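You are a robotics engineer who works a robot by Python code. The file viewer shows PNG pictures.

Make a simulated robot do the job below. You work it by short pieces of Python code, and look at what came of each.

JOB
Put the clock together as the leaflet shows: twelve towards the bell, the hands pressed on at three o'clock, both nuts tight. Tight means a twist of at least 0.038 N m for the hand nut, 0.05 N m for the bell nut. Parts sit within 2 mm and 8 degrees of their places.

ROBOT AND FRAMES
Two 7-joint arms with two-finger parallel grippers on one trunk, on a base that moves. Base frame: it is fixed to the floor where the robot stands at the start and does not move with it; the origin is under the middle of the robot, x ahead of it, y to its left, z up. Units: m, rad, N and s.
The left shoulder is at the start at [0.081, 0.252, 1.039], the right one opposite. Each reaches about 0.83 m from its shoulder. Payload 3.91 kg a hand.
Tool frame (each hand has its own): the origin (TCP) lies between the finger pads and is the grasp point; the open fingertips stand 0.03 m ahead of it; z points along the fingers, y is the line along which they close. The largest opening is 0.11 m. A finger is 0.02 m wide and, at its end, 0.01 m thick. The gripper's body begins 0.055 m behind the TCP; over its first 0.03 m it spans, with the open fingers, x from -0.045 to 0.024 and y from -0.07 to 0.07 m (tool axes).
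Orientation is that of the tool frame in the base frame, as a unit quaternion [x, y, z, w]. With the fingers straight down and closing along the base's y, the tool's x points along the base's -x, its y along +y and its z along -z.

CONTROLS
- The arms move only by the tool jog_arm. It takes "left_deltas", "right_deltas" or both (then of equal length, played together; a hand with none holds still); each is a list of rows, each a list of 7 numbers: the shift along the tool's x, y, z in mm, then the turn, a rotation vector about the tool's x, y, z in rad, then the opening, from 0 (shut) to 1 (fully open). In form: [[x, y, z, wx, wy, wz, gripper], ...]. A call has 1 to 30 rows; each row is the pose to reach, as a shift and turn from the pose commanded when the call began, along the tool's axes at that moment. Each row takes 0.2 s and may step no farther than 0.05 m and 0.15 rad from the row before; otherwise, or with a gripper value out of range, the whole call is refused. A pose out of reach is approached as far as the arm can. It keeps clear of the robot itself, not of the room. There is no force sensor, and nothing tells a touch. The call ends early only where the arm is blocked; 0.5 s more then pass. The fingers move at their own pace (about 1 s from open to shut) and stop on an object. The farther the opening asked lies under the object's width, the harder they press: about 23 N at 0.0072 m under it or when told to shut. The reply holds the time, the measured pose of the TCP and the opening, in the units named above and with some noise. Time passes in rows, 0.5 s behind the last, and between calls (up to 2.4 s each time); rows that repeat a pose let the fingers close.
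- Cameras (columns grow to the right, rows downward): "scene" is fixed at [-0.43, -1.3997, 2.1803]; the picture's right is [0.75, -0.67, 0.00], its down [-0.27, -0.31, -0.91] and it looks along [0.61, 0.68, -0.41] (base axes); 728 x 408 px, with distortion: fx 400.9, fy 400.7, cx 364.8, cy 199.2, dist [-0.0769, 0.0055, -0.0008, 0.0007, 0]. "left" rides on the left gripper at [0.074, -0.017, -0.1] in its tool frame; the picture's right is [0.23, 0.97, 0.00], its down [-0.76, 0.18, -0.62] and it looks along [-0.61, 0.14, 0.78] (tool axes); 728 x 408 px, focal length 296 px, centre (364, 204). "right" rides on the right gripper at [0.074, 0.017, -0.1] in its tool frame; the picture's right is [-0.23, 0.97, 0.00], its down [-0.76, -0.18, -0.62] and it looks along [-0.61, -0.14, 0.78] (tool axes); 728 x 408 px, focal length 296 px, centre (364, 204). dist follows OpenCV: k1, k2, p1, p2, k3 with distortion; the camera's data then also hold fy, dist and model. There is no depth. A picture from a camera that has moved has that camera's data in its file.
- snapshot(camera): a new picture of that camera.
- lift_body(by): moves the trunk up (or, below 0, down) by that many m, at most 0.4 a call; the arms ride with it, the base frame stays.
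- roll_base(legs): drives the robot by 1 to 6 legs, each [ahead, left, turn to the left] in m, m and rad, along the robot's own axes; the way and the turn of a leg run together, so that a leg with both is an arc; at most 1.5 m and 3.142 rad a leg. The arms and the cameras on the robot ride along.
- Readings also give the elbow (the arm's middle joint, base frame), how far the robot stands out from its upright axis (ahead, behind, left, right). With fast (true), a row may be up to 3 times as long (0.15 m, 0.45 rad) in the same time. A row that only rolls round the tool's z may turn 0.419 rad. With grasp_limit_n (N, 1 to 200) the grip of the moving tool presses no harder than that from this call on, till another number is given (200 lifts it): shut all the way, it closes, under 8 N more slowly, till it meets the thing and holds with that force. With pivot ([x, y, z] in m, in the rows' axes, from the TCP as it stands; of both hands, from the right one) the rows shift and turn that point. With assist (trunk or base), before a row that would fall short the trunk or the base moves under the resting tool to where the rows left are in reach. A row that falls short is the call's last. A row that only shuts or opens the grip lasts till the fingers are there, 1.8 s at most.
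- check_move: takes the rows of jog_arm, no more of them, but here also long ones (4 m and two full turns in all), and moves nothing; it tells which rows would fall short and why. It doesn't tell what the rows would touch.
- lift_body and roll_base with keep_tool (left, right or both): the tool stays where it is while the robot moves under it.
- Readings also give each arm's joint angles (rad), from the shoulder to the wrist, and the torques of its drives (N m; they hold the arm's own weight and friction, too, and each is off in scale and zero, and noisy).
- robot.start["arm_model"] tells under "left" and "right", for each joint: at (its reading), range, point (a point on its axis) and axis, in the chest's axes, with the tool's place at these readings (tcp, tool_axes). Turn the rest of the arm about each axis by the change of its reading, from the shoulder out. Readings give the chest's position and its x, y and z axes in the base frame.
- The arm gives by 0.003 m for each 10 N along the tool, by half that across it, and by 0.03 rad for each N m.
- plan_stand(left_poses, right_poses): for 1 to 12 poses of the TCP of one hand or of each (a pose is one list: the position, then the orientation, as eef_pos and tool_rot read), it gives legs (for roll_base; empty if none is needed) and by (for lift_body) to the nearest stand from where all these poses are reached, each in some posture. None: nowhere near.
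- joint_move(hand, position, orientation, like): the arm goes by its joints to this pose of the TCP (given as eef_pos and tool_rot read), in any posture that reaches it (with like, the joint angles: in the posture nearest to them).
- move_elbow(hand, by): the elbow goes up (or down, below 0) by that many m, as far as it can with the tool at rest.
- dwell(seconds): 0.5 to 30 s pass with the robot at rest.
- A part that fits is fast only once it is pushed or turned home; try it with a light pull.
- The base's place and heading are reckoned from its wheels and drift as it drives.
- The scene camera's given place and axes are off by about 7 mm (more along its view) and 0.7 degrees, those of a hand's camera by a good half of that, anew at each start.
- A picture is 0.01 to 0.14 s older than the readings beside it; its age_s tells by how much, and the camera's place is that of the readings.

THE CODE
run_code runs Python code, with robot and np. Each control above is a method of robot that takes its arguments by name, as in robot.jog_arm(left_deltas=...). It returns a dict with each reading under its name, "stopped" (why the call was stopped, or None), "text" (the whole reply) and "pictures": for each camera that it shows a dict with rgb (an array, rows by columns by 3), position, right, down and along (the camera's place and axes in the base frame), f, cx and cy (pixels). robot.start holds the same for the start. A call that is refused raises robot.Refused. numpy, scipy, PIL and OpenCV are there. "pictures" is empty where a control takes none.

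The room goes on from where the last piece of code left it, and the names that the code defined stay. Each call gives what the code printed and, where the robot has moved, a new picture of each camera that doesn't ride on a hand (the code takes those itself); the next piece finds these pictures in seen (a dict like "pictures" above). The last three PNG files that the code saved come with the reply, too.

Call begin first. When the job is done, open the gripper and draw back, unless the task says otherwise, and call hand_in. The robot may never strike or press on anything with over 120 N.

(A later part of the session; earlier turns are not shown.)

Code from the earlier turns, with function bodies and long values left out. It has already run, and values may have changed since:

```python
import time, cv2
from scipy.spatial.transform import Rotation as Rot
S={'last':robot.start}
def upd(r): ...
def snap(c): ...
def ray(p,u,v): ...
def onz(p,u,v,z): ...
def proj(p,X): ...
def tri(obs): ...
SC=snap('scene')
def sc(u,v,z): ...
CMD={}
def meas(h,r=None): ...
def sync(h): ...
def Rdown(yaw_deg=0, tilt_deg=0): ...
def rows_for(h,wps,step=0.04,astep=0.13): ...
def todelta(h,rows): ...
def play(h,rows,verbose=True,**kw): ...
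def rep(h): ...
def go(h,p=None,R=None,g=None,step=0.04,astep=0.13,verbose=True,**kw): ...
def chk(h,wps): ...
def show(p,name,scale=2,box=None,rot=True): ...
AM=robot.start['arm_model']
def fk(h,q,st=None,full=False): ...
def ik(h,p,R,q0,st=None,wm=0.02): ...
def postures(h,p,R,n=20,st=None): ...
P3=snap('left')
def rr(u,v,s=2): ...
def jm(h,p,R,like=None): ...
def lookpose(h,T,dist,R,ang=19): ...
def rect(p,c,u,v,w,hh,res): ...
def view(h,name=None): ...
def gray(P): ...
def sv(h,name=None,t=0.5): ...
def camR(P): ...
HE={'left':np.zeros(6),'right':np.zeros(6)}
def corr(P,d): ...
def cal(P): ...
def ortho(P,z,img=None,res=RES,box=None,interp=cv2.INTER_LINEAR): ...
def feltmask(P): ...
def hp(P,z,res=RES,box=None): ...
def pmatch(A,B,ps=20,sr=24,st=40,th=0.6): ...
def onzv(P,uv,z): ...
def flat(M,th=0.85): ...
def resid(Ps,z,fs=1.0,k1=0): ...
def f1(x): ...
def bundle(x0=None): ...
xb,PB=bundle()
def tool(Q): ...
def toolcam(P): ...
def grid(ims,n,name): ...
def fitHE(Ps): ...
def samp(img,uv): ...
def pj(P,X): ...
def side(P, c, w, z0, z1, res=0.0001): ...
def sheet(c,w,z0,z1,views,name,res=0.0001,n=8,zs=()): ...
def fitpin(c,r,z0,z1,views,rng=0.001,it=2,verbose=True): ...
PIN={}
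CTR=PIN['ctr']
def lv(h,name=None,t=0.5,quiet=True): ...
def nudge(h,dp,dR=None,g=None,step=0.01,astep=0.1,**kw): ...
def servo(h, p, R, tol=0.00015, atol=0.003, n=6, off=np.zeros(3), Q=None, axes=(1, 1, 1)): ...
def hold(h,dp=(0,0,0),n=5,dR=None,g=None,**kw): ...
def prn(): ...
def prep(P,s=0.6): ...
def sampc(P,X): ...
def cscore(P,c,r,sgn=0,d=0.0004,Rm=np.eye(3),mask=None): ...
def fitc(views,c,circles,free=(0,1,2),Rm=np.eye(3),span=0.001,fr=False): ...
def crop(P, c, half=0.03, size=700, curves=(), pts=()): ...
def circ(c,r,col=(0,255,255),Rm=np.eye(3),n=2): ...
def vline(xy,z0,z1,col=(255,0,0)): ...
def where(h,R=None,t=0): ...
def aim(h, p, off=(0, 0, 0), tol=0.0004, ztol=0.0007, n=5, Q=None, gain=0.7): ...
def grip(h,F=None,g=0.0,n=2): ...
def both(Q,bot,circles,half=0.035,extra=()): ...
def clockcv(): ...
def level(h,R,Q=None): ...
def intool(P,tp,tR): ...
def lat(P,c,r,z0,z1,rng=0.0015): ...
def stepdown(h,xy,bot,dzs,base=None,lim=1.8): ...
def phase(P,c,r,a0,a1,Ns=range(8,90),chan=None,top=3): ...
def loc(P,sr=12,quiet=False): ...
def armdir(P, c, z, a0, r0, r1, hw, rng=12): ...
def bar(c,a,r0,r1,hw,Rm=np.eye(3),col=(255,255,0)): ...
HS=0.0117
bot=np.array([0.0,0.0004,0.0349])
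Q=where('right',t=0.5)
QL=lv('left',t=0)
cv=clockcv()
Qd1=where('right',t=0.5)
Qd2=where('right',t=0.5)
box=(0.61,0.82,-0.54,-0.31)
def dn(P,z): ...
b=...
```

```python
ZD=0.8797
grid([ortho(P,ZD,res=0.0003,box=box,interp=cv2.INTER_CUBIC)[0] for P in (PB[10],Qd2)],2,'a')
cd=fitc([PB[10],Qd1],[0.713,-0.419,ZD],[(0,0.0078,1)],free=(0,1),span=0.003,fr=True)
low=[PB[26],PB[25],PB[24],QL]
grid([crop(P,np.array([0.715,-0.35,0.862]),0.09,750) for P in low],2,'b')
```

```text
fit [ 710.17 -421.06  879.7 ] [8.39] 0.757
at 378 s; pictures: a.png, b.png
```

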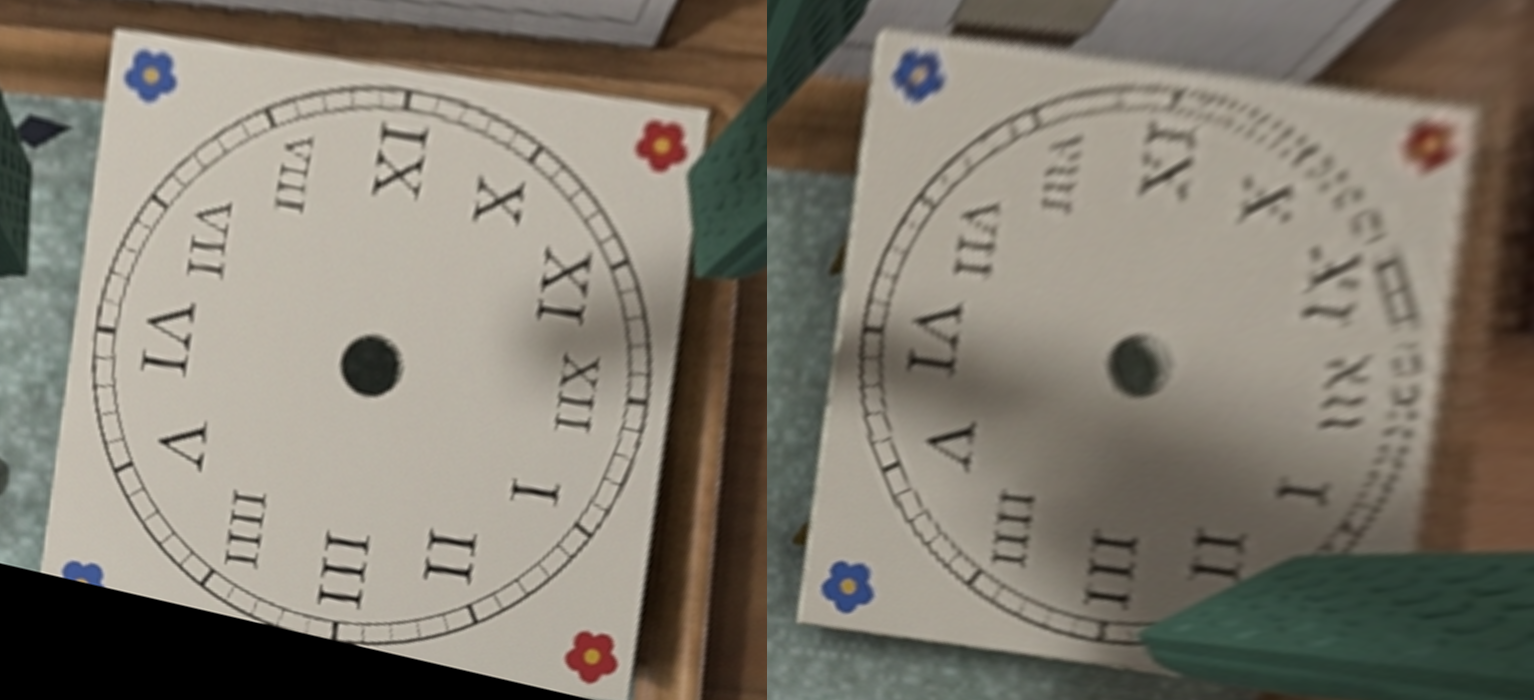

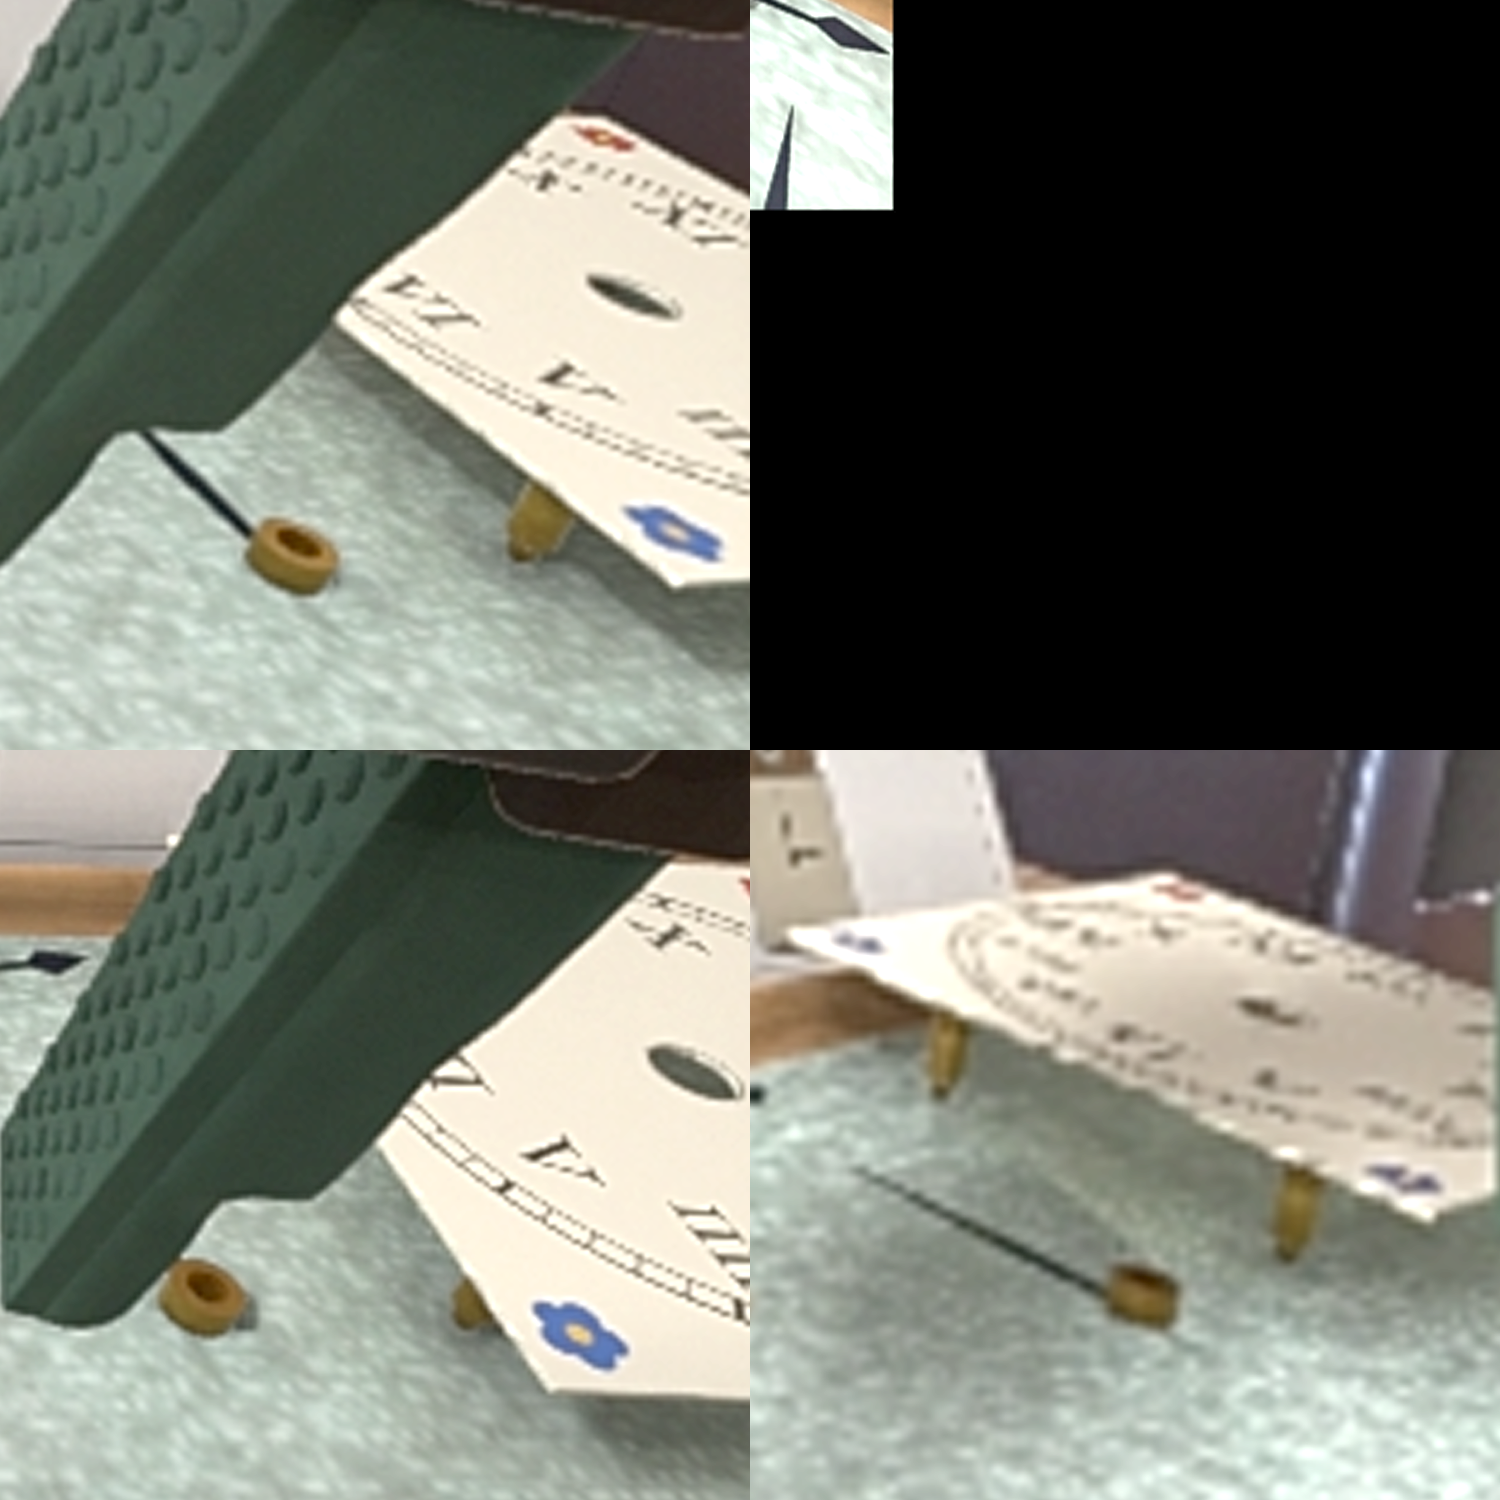

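```python
def rod(a,t):
    K=np.array([[0,-a[2],a[1]],[a[2],0,-a[0]],[-a[1],a[0],0]]);return np.eye(3)+np.sin(t)*K+(1-np.cos(t))*K@K
AMN={h:dict(ax=np.array(AM[h]['axis'])/np.linalg.norm(AM[h]['axis'],axis=1,keepdims=True),pt=np.array(AM[h]['point']),at=np.array(AM[h]['at']),rg=np.array(AM[h]['range']),tcp=np.array(AM[h]['tcp']),ta=np.array(AM[h]['tool_axes']).T) for h in AM}
def fkj(h,q,shift=(0,0,0)):
    m=AMN[h];st=S['last'];C=np.array(st['chest axes']).T;R=C.copy();t=np.array(st['chest position'])+shift;P=[];A=[]
    for i in range(7):
        P.append(R@m['pt'][i]+t);A.append(R@m['ax'][i]);Ri=rod(m['ax'][i],q[i]-m['at'][i]);t=R@(m['pt'][i]-Ri@m['pt'][i])+t;R=R@Ri
    p=R@m['tcp']+t;P=np.array(P);A=np.array(A);return p,R@m['ta'],P,np.vstack([np.cross(A,p-P).T,A.T])
def ik2(h,p,R,q0,shift=(0,0,0),it=60,null=0.05):
    rg=AMN[h]['rg'];mid=rg.mean(1);half=(rg[:,1]-rg[:,0])/2;q=np.array(q0,float);Rm=R.as_matrix()
    for k in range(it):
        a,B,P,J=fkj(h,q,shift);e=np.r_[p-a,Rot.from_matrix(Rm@B.T).as_rotvec()*0.3];J=J*np.r_[1,1,1,.3,.3,.3][:,None]
        Jp=J.T@np.linalg.inv(J@J.T+1e-4*np.eye(6));dq=Jp@e;dq*=min(1,0.4/(np.abs(dq).max()+1e-9))
        if k<it-8: dq+=(np.eye(7)-Jp@J)@(-null*4*((q-mid)/half)**7)
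        q=np.clip(q+dq,rg[:,0],rg[:,1])
    a,B,P,J=fkj(h,q,shift);return q,np.linalg.norm(np.r_[p-a,Rot.from_matrix(Rm@B.T).as_rotvec()*0.3]),np.minimum(q-rg[:,0],rg[:,1]-q).min(),P
def allik(h,p,R,shift=(0,0,0),n=25):
    rg=AMN[h]['rg'];rs=np.random.RandomState(1);out=[]
    for i in range(n):
        q0=rs.uniform(rg[:,0],rg[:,1]);q0[:4]=[2.3,0.6,-1.4,1.5]+rs.randn(4)*0.3
        o=ik2(h,np.array(p),R,q0,shift)
        if o[1]<0.002 and not any(np.abs(o[0]-x[0])[4:].max()<0.8 for x in out): out.append(o)
    return sorted(out,key=lambda o:-o[2])
def Rside(az,p,s):
    az,p=np.radians([az,p]);z=np.array([np.cos(az)*np.cos(p),np.sin(az)*np.cos(p),-np.sin(p)]);y=s*np.array([np.cos(az)*np.sin(p),np.sin(az)*np.sin(p),np.cos(p)])
    return Rot.from_matrix(np.c_[np.cross(y,z),y,z])
def az(a): return np.array([np.cos(np.radians(a)),np.sin(np.radians(a)),0])
cd=np.array([0.7105,-0.4213,ZD]);AD=-97.8
E0=cd-az(AD)*0.09;E1=np.r_[CTR,0.945]-az(106.5)*0.09
for s in (1,-1):
    print('s',s)
    for nm,p,R in [('pick',E0-az(AD)*0.008,Rside(AD,33,s)),('lift',E0+[0,0,0.03],Rside(AD,10,s)),('carry',E0+[0,0,0.12],Rside(AD,0,s)),('above',E1+[0,0,0.07],Rside(106.5,0,s)),('place',E1,Rside(106.5,0,s))]:
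        for o in allik('right',p,R): print(' ',nm,np.round(o[0],2),round(o[2],2),'elbow',o[3][3],'wrist',o[3][5])
T=toolcam(Qd2)
for u,v in [(285,333),(1210,203),(150,160),(1322,38)]:
    o,d=ray(T,*rr(u,v));print((u,v),o+d*(0.024-o[0])/d[0])
```

```text
s 1
  pick [ 2.4   0.39 -2.26  1.33 -1.75  1.9   0.94] 0.1 elbow [ 0.5251 -0.3372  1.1155] wrist [ 0.7454 -0.1663  0.9832]
  pick [ 2.4   0.4  -2.25  1.33  1.39 -1.91 -2.2 ] 0.1 elbow [ 0.525  -0.338   1.1143] wrist [ 0.7454 -0.1663  0.9832]
  pick [ 1.39 -0.3   0.22  1.33  1.66  1.84 -0.45] 0.1 elbow [ 0.466  -0.1378  0.8553] wrist [ 0.7454 -0.1663  0.9832]
  pick [ 1.39 -0.3   0.22  1.33 -1.48 -1.83  2.69] 0.1 elbow [ 0.466  -0.1376  0.8553] wrist [ 0.7454 -0.1663  0.9832]
  lift [ 1.33 -0.21  0.05  1.26 -1.69 -1.79  2.72] 0.19 elbow [ 0.4586 -0.1617  0.8368] wrist [ 0.7481 -0.1467  0.9427]
  lift [ 1.33 -0.24  0.08  1.26  1.42  1.77 -0.42] 0.16 elbow [ 0.4578 -0.1544  0.8384] wrist [ 0.7481 -0.1467  0.9427]
  carry [ 1.41 -0.17 -0.04  1.31 -1.8  -1.77  2.55] 0.23 elbow [ 0.4772 -0.1743  0.8557] wrist [ 0.7485 -0.1438  0.9997]
  carry [ 1.41 -0.2   0.01  1.31  1.29  1.73 -0.58] 0.2 elbow [ 0.4756 -0.1637  0.857 ] wrist [ 0.7485 -0.1438  0.9997]
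  above [ 1.54  0.31 -0.43  1.23  2.15 -1.54  0.48] 0.47 elbow [ 0.495  -0.3195  0.8945] wrist [ 0.7695 -0.2459  1.015 ]
  above [ 1.53  0.26 -0.35  1.23 -1.06  1.58 -2.63] 0.37 elbow [ 0.4949 -0.3076  0.8884] wrist [ 0.7695 -0.2459  1.015 ]
  above [ 2.42  0.52 -2.23  1.23 -2.61 -1.32 -0.4 ] 0.25 elbow [ 0.509  -0.3749  1.1187] wrist [ 0.7695 -0.2459  1.015 ]
  above [ 2.37  0.55 -2.11  1.23  0.43  1.29  2.8 ] 0.2 elbow [ 0.5078 -0.3834  1.1036] wrist [ 0.7695 -0.2459  1.015 ]
  place [ 1.45  0.31 -0.47  1.18  2.15 -1.55  0.33] 0.45 elbow [ 0.4794 -0.3198  0.8698] wrist [ 0.7695 -0.2459  0.945 ]
  place [ 2.21  0.54 -2.07  1.17  0.36  1.3   2.72] 0.28 elbow [ 0.5147 -0.378   1.0585] wrist [ 0.7695 -0.2459  0.945 ]
  place [ 2.3   0.48 -2.26  1.18 -2.61 -1.35 -0.51] 0.25 elbow [ 0.5195 -0.3649  1.0813] wrist [ 0.7695 -0.2459  0.945 ]
  place [ 1.42  0.23 -0.32  1.17 -1.12  1.63 -2.77] 0.23 elbow [ 0.4778 -0.2985  0.8589] wrist [ 0.7695 -0.2459  0.945 ]
s -1
  pick [ 2.4   0.39 -2.26  1.33 -1.74  1.9  -2.2 ] 0.11 elbow [ 0.5251 -0.3366  1.1163] wrist [ 0.7454 -0.1663  0.9832]
  pick [ 1.39 -0.3   0.21  1.33 -1.47 -1.84 -0.45] 0.11 elbow [ 0.4662 -0.1402  0.8544] wrist [ 0.7454 -0.1663  0.9832]
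  pick [ 2.39  0.4  -2.24  1.33  1.38 -1.91  0.94] 0.1 elbow [ 0.525  -0.3387  1.1134] wrist [ 0.7454 -0.1663  0.9832]
  pick [ 1.39 -0.31  0.23  1.33  1.65  1.83  2.69] 0.09 elbow [ 0.4659 -0.1356  0.8561] wrist [ 0.7454 -0.1663  0.9832]
  lift [ 1.33 -0.22  0.06  1.26  1.44  1.79  2.72] 0.18 elbow [ 0.4583 -0.1591  0.8373] wrist [ 0.7481 -0.1467  0.9427]
  lift [ 1.33 -0.23  0.07  1.26 -1.71 -1.78 -0.42] 0.17 elbow [ 0.4581 -0.1576  0.8376] wrist [ 0.7481 -0.1467  0.9427]
  carry [ 1.41 -0.18 -0.02  1.31  1.32  1.75  2.55] 0.22 elbow [ 0.4766 -0.1704  0.8561] wrist [ 0.7485 -0.1438  0.9997]
  carry [ 1.41 -0.19 -0.01  1.31 -1.83 -1.75 -0.59] 0.21 elbow [ 0.4763 -0.1686  0.8563] wrist [ 0.7485 -0.1438  0.9997]
  above [ 2.07  0.62 -1.55  1.23 -0.03  1.24 -0.05] 0.77 elbow [ 0.5025 -0.3997  1.0311] wrist [ 0.7695 -0.2459  1.015 ]
  above [ 1.51  0.21 -0.26  1.23  2.   -1.64 -2.6 ] 0.37 elbow [ 0.4948 -0.2918  0.882 ] wrist [ 0.7695 -0.2459  1.015 ]
  above [ 2.47  0.49 -2.33  1.23 -2.53 -1.35  2.7 ] 0.24 elbow [ 0.51   -0.3668  1.1304] wrist [ 0.7695 -0.2459  1.015 ]
  place [ 1.95  0.59 -1.57  1.17 -0.06  1.27 -0.17] 0.74 elbow [ 0.5024 -0.3916  0.9967] wrist [ 0.7695 -0.2459  0.945 ]
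  place [ 1.41  0.19 -0.25  1.18  1.96 -1.68 -2.75] 0.25 elbow [ 0.4773 -0.287   0.8546] wrist [ 0.7695 -0.2459  0.945 ]
  place [ 2.33  0.46 -2.33  1.18 -2.55 -1.37  2.6 ] 0.23 elbow [ 0.5211 -0.359   1.0891] wrist [ 0.7695 -0.2459  0.945 ]
(285, 333) [ 0.024   0.0549 -0.0566]
(1210, 203) [ 0.024  -0.0536 -0.0561]
(150, 160) [ 0.024   0.0546 -0.0749]
(1322, 38) [ 0.024  -0.0528 -0.075 ]
at 378 s; pictures: none, as the robot has not moved
```

```python
for n,(u,v,z) in dict(chairleg=(222,652,0),l2=(170,228,0),l3=(90,365,0),l4=(140,620,0),tabletop=(125,10,0.76),tt2=(0,215,0.76)).items(): print(n,onz(P3,*rr(u,v),z))
for n,(u,v,z) in dict(chair=(92,351,0),chair2=(137,312,0),chairtop=(53,247,0.95),tleg=(153,347,0),tc=(117,268,0.76),tc2=(317,207,0.76)).items(): print(n,onz(SC,u,v,z))
EG=cd-az(AD)*0.09
for sh in (0.2,0.25,0.3):
    for nm,p,R in [('pre',EG-az(AD)*0.04+[0,0,0.1],Rside(AD,25,-1)),('pick',EG+[0,0,0.035],Rside(AD,13,-1)),('carry',EG+[0,0,0.12],Rside(AD+10,0,-1))]:
        for q0 in ([2.3,0.8,-2.0,1.3,0.6,-1.8,0.4],):
            o=ik2('right',p,R,q0,(0,sh,0));print(sh,nm,np.round(o[0],2),round(o[1],4),round(o[2],2),'elbow',o[3][3],'wrist',o[3][5])
```

```text
chairleg [-0.0955  1.2448  0.    ]
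l2 [0.8403 1.8397 0.    ]
l3 [0.4469 1.8828 0.    ]
l4 [-0.0777  1.4646  0.    ]
tabletop [0.8012 0.9782 0.76  ]
tt2 [0.5237 0.9962 0.76  ]
chair [-0.5394  1.5069  0.    ]
chair2 [-0.1491  1.7598  0.    ]
chairtop [-0.5257  1.3721  0.95  ]
tleg [-0.1641  1.2582  0.    ]
tc [-0.2332  1.201   0.76  ]
tc2 [1.2619 1.0915 0.76  ]
0.2 pre [ 2.49  0.72 -2.15  1.31  0.97 -1.97  0.52] 0.0 0.03 elbow [ 0.4713 -0.2324  1.1272] wrist [ 0.7515 -0.1219  1.06  ]
0.2 pick [ 2.26  0.76 -2.09  1.25  0.69 -1.98  0.55] 0.0 0.03 elbow [ 0.4748 -0.241   1.0677] wrist [ 0.7478 -0.1487  0.9575]
0.2 carry [ 2.27  0.89 -1.93  1.47  0.25 -2.01  0.29] 0.0208 0.0 elbow [ 0.4455 -0.2728  1.0725] wrist [ 0.7154 -0.1419  0.9997]
0.25 pre [ 2.41  0.81 -2.02  1.24  0.82 -1.94  0.4 ] 0.0 0.07 elbow [ 0.4578 -0.2047  1.1064] wrist [ 0.7515 -0.1219  1.06  ]
0.25 pick [ 2.16  0.84 -1.92  1.17  0.52 -1.91  0.42] 0.0 0.1 elbow [ 0.4586 -0.2101  1.0459] wrist [ 0.7478 -0.1487  0.9575]
0.25 carry [ 2.11  0.98 -1.69  1.4   0.07 -1.95  0.15] 0.0 0.05 elbow [ 0.4261 -0.2406  1.0432] wrist [ 0.7154 -0.1422  0.9997]
0.3 pre [ 2.32  0.88 -1.87  1.15  0.67 -1.87  0.27] 0.0 0.13 elbow [ 0.4476 -0.1692  1.086 ] wrist [ 0.7515 -0.1219  1.06  ]
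0.3 pick [ 2.07  0.88 -1.76  1.05  0.39 -1.8   0.31] 0.0 0.2 elbow [ 0.4484 -0.1696  1.029 ] wrist [ 0.7478 -0.1487  0.9575]
0.3 carry [ 2.06  1.02 -1.61  1.3   0.01 -1.82  0.12] 0.0 0.19 elbow [ 0.4142 -0.1995  1.0351] wrist [ 0.7154 -0.1422  0.9997]
at 378 s; pictures: none, as the robot has not moved
```

```python
WOFF=np.zeros(3)
def cal(P):
    Q=corr(P,HE[P['h']]);Rz=Rot.from_euler('z',WOFF[2]);c=np.array([.65,-.1,0])
    Q['position']=Rz.apply(Q['position']-c)+c+[WOFF[0],WOFF[1],0]
    for k in('right','down','along'): Q[k]=Rz.apply(Q[k])
    return Q
def reanchor(hs):
    global WOFF
    ds=[]
    for h in hs:
        P=sv(h);Q=loc(P,sr=40)
        if Q['ok']:
            Q0=cal(P);a=Rot.from_matrix(camR(Q)@camR(Q0).T).as_rotvec()[2];c=np.array([.65,-.1,0])
            t=(Q['position']-c)-Rot.from_euler('z',a).apply(Q0['position']-c);ds.append([t[0],t[1],a])
    if ds: WOFF=WOFF+np.mean(ds,0)
    print('WOFF',WOFF)
go('right',[0.66,-0.35,1.05],Rdown(-30,10),verbose=False)
go('right',[0.66,-0.55,1.04],Rdown(-8,0))
r=upd(robot.roll_base(legs=[[0.0,0.30,0]]));print(r['text']);sync('left');sync('right')
reanchor(['right'])
```

```text
right pos [ 0.6615 -0.5494  1.0433] err mm [1.5 0.6 3.3] rot err [-0.0001 -0.002   0.0016] w 0.1095 q [2.508, 1.117, -1.539, 1.108, 1.552, -1.962, 0.133]
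time_s: 383.6
left_eef_pos: [0.5543, 0.44, 1.0554]
left_tool_rot: [0.464, 0.8, -0.192, 0.33]
left_gripper_width: 0.11
left_joint angles: [1.963, 0.894, -0.845, 2.321, -1.527, 1.342, -2.768]
left_joint torques: [11.52, -0.73, 6.38, -1.71, -0.33, -0.21, -0.3]
left_elbow: [0.431, 0.8175, 1.0334]
right_eef_pos: [0.6581, -0.2505, 1.0425]
right_tool_rot: [0.069, 0.998, -0.001, 0.001]
right_gripper_width: 0.1095
right_joint angles: [2.508, 1.119, -1.541, 1.11, 1.552, -1.962, 0.134]
right_joint torques: [13.56, -5.29, 5.1, 0.38, 0.07, -0.06, 0.03]
right_elbow: [0.371, -0.2173, 1.1144]
trunk travel left (down, up): [-0.316, 0.198]
robot x, y, heading: [0.1305, 0.3181, 0.001]
stands out: [0.57, 0.313, 0.573, 0.642]
chest position: [0.1937, 0.3182, 1.0641]
chest axes: [[0.8409, 0.0054, -0.5411], [-0.0062, 1.0, 0.0003], [0.5411, 0.0031, 0.8409]]
loc right n 404 res 0.023 dpos [ 0.04 -0.37 -0.17] drot [ 0.6 -2.4  1. ]
WOFF [ 0.0003 -0.0005 -0.0022]
at 384 s; pictures: scene
```

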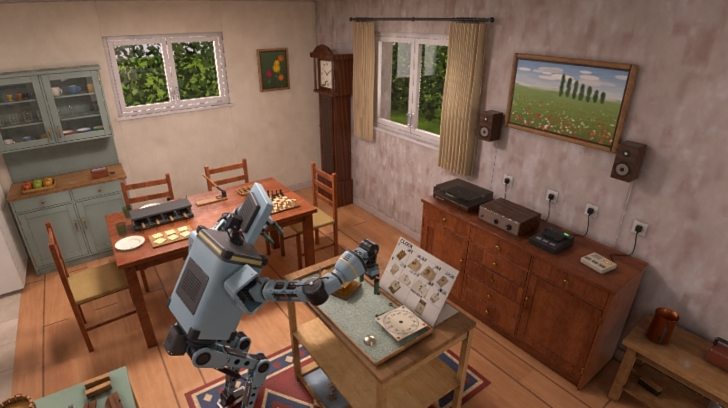

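```python
PIT=13;RG=Rside(AD,PIT,-1);zt=RG.apply([0,0,1])
EL=np.r_[(EG+az(AD)*0.158*(1-np.cos(np.radians(PIT))))[:2],0.879+0.158*np.sin(np.radians(PIT))]
PG=EL+zt*0.002;PP=PG-zt*0.034;print(PG,PP)
print(chk('right',[([0.70,-0.29,1.05],Rside(AD,50,-1)),(PP+[0,-0.02,0.11],Rside(AD,PIT,-1)),(PP+[0,0,0.05],RG),(PP,RG),(PG,RG),(PG+[0,0,0.05],RG),(PG+[0,0,0.11],Rside(AD,0,-1))]))
go('right',[0.70,-0.29,1.05],Rside(AD,50,-1),g=0.73)
go('right',PP+[0,-0.02,0.11],RG);print(S['last']['right_elbow'])
R=Rdown(-65,45);p=lookpose('left',[0.72,-0.10,0.93],0.45,R,20);print(p)
go('left',p,R);QL=lv('left','a')
Q=lv('right','b',quiet=False)
```

```text
[ 0.7219 -0.3381  0.9141] [ 0.7264 -0.3053  0.9217]
every row is in reach
right pos [ 0.7004 -0.2904  1.0499] err mm [ 0.4 -0.4 -0.1] rot err [-0.0019 -0.0016  0.0025] w 0.0802 q [2.567, 0.951, -1.817, 1.114, 1.033, -1.904, 0.098]
right pos [ 0.7264 -0.3238  1.0319] err mm [0.0036 1.4534 0.1593] rot err [-0.0026 -0.0022 -0.0052] w 0.0802 q [2.447, 0.848, -2.072, 1.082, 0.581, -1.834, 0.215]
[0.4479, -0.1649, 1.1103]
[0.5775 0.1458 1.101 ]
left pos [0.5778 0.1433 1.1   ] err mm [ 0.3391 -2.4835 -0.9509] rot err [ 0.0045 -0.0048  0.0043] w 0.11 q [2.257, -0.007, -1.121, 1.676, -1.831, 1.342, -2.58]
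loc right n 77 res 0.055 dpos [ 0.    1.3  -0.73] drot [-2.8 -4.6 -0.2]
at 391 s; pictures: scene, a.png, b.png
```

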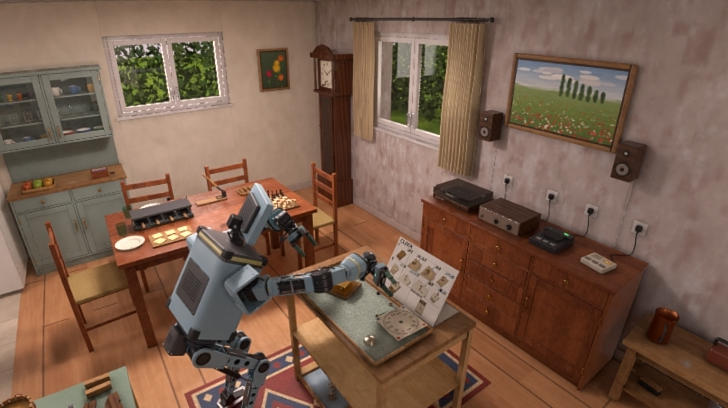

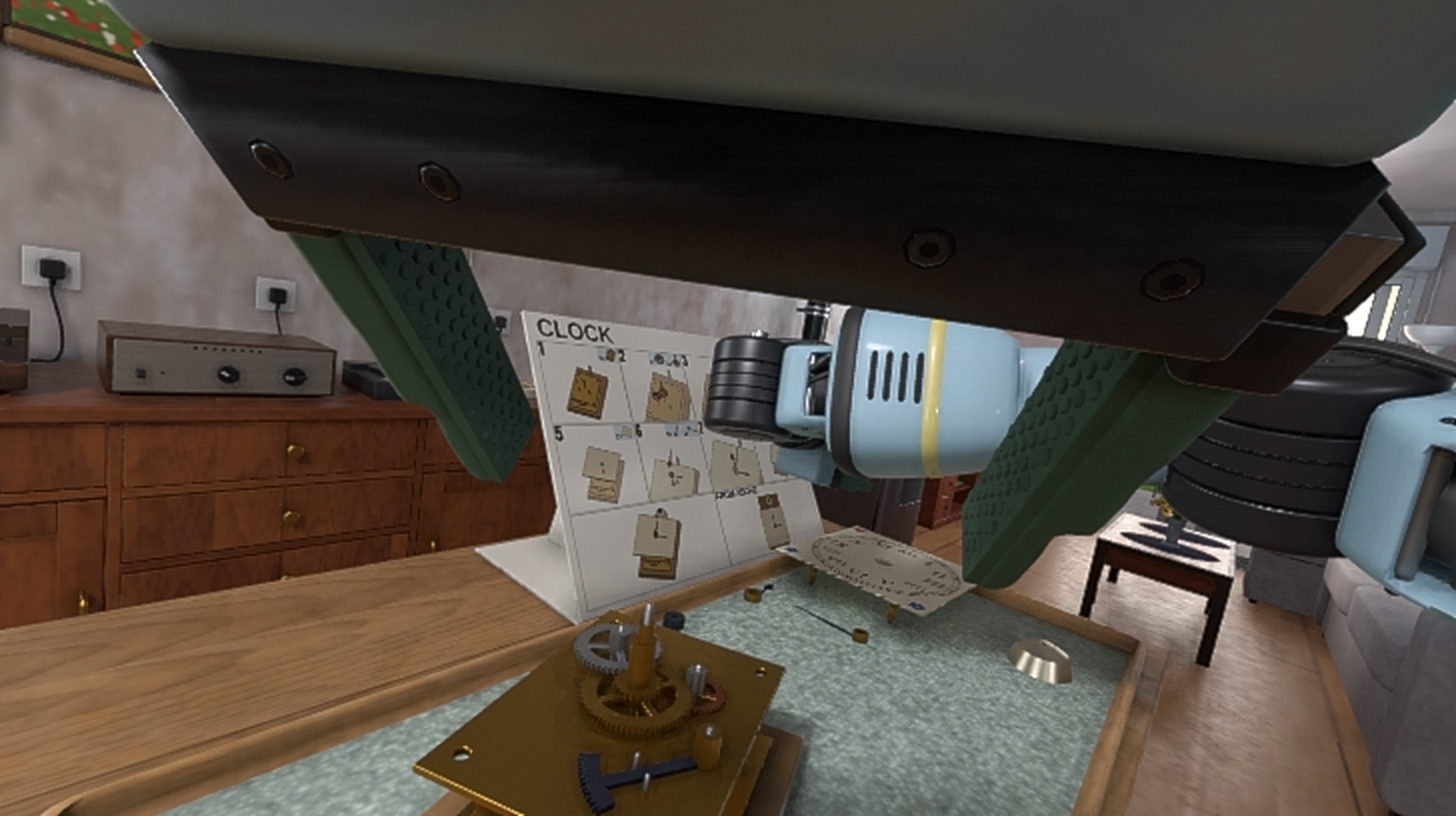

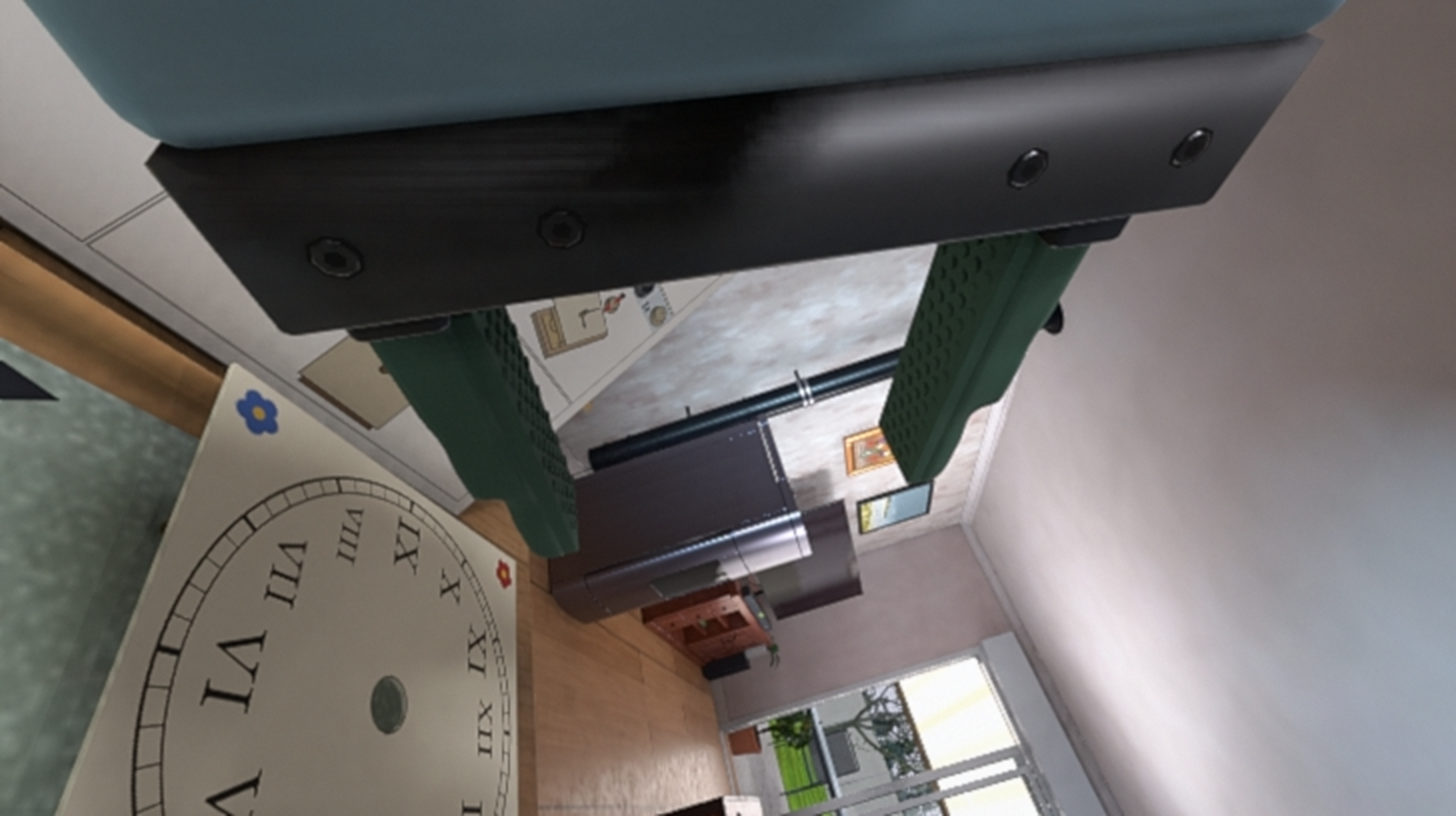

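```python
def cloud(h,tp,tR,w):
    pts=[]
    for s in(-1,1):
        for x in(-.01,.01):
            pts+=[[x,s*w/2,.03],[x,s*(w/2+.01),.03],[x,s*(w/2+.015),.01],[x,s*(w/2+.018),-.05]]
        for x in(-.045,.024): pts+=[[x,s*.057,-.056],[x,s*.063,-.08]]
    return tp+tR.apply(np.array(pts))
go('right',PP+[0,0,0.03],step=0.02);print(S['last']['right_elbow'])
Q=where('right',RG,t=0.5);QL=lv('left',t=0,quiet=False)
tp,tR=tool(Q);print(cloud('right',tp,tR,0.08)[:,2].min())
show(Q,'b');grid([crop(QL,np.array([0.70,-0.22,0.92]),0.17,1000)],1,'a')
```

```text
right pos [ 0.7253 -0.3059  0.9536] err mm [-1.0964 -0.6466  1.8593] rot err [-0.     -0.0056 -0.0026] w 0.0802 q [2.344, 0.834, -2.107, 1.138, 0.627, -1.845, 0.387]
[0.455, -0.1627, 1.0766]
  tcp [ 725.08 -304.48  952.33] vis-cmd [-1.32  0.77  0.59] rot [-0.9 -3.8 -3.8] n 359 w 0.0802
loc left n 322 res 0.045 dpos [ 0.13 -0.3  -0.37] drot [-0.7  1.3 -0.6]
0.8964548206658226
at 393 s; pictures: scene, b.png, a.png
```

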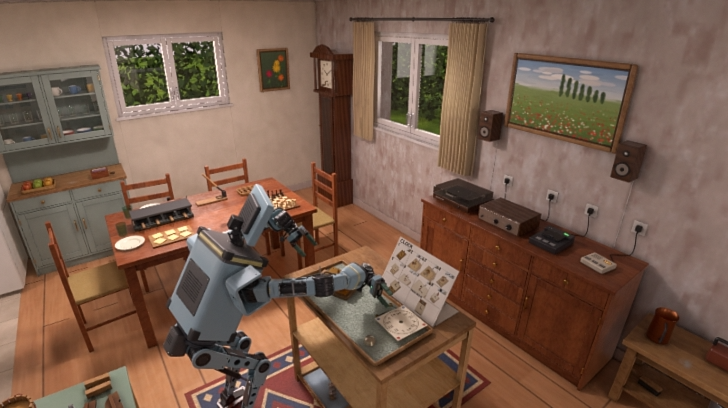

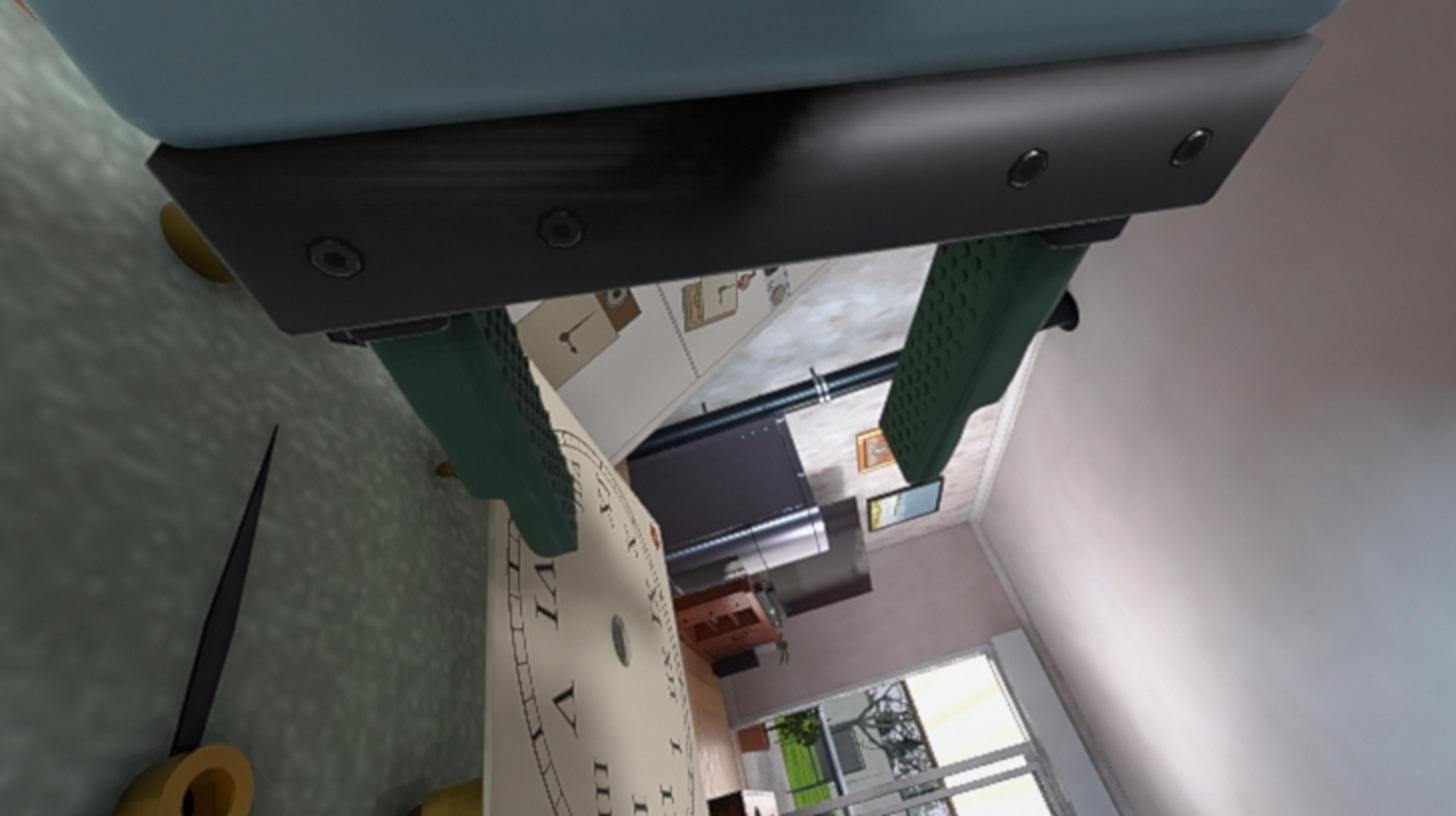

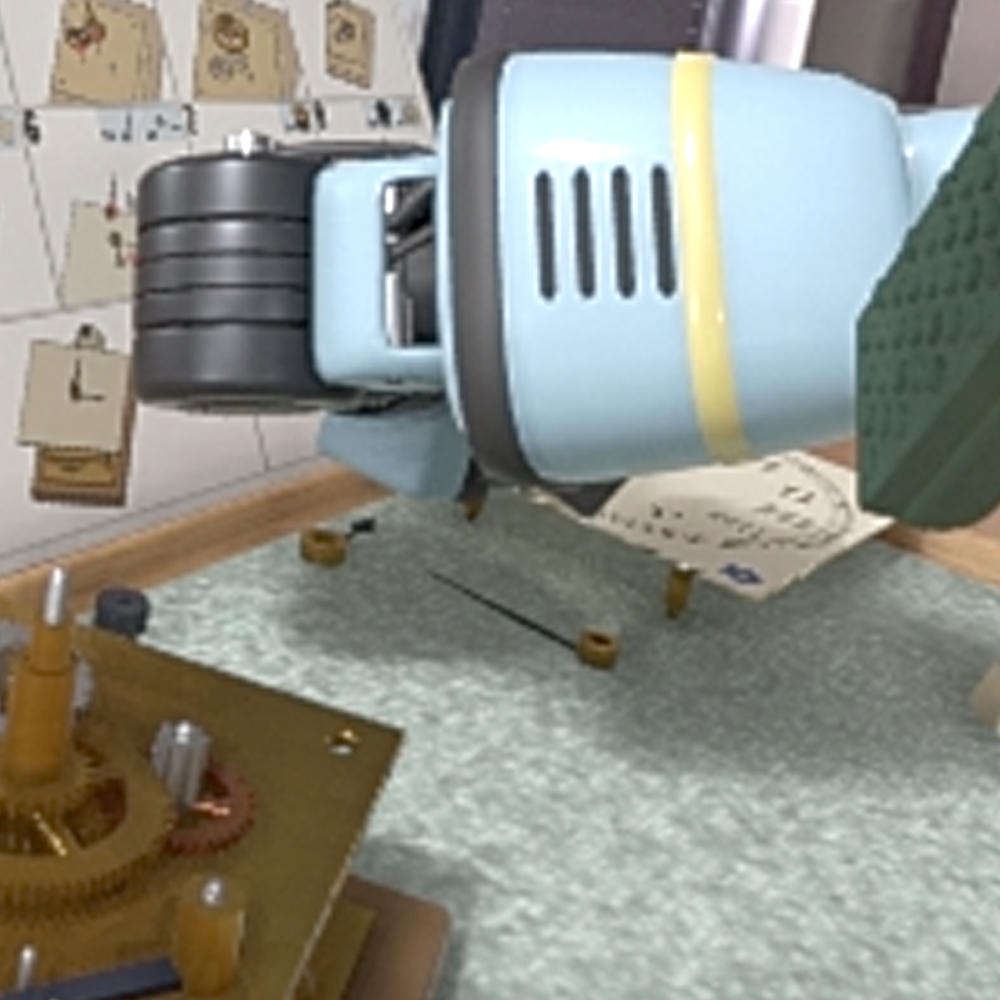

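```python
go('right',PP+[0.001,-0.0005,-0.001],step=0.008);print(S['last']['right_elbow'])
Q=where('right',RG,t=0.5);tp,tR=tool(Q);print(cloud('right',tp,tR,0.08)[:,2].min(),'lower tip',tp+tR.apply([0,0.04,0.03]))
show(Q,'b')
```

```text
right pos [ 0.7269 -0.3049  0.9206] err mm [-0.4964  0.8534 -0.1407] rot err [ 0.0002 -0.0028 -0.0023] w 0.0802 q [2.269, 0.817, -2.091, 1.1, 0.627, -1.817, 0.431]
[0.4619, -0.1579, 1.0632]
  tcp [ 727.15 -304.29  921.72] vis-cmd [-0.24  1.47  0.98] rot [-0.9 -3.3 -4.9] n 226 w 0.0802
0.8658432882606384 lower tip [ 0.7245 -0.3244  0.876 ]
at 394 s; pictures: scene, b.png
```

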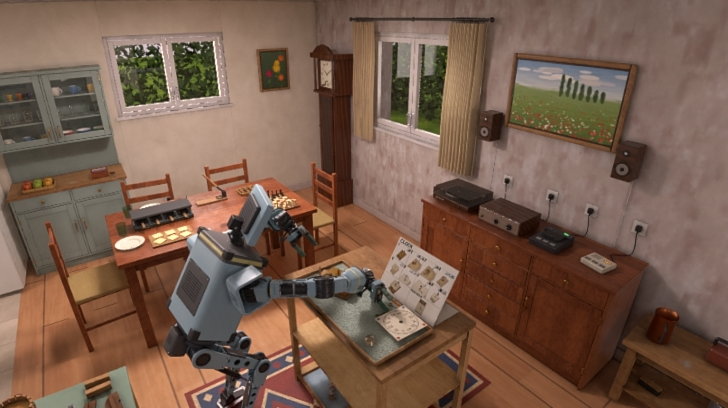

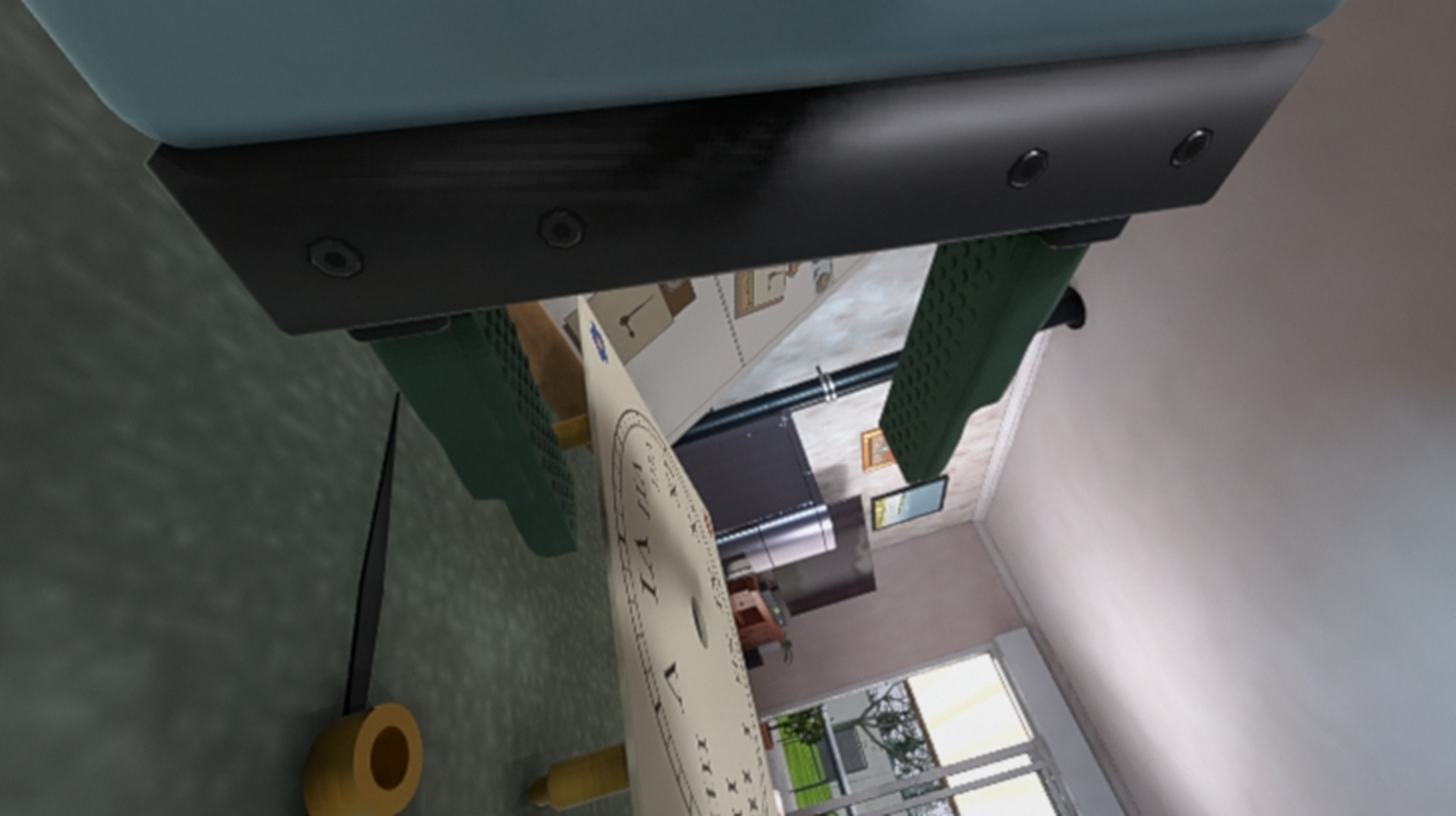

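```python
hold('right',[0,0,-0.001],n=1)
nudge('right',zt*0.043,step=0.005)
Q=where('right',RG,t=0.5);tp,tR=tool(Q);print(cloud('right',tp,tR,0.08)[:,2].min(),'lower tip',tp+tR.apply([0,0.04,0.03]))
show(Q,'a')
rows=[(CMD['right'][0],CMD['right'][1],g) for g in np.linspace(0.70,0.10,16)]
r=play('right',rows,grasp_limit_n=200)
Q=where('right',RG,t=0.5);show(Q,'b')
```

```text
tcp [ 721.27 -346.54  910.09] vis-cmd [-0.44  0.73  0.02] rot [-4.5 -2.8 -6.1] n 101 w 0.0802
0.8542054753382688 lower tip [ 0.7185 -0.3668  0.8644]
right pos [ 0.7212 -0.3476  0.9093] err mm [-0.5102 -0.3363 -0.7678] rot err [-0.0024  0.0002 -0.002 ] w 0.0108 q [2.229, 0.85, -2.084, 1.014, 0.595, -1.712, 0.4]
  tcp [ 720.9  -346.53  909.48] vis-cmd [-0.81  0.74 -0.59] rot [-3.4 -0.2 -4.3] n 232 w 0.0108
at 402 s; pictures: scene, a.png, b.png
```

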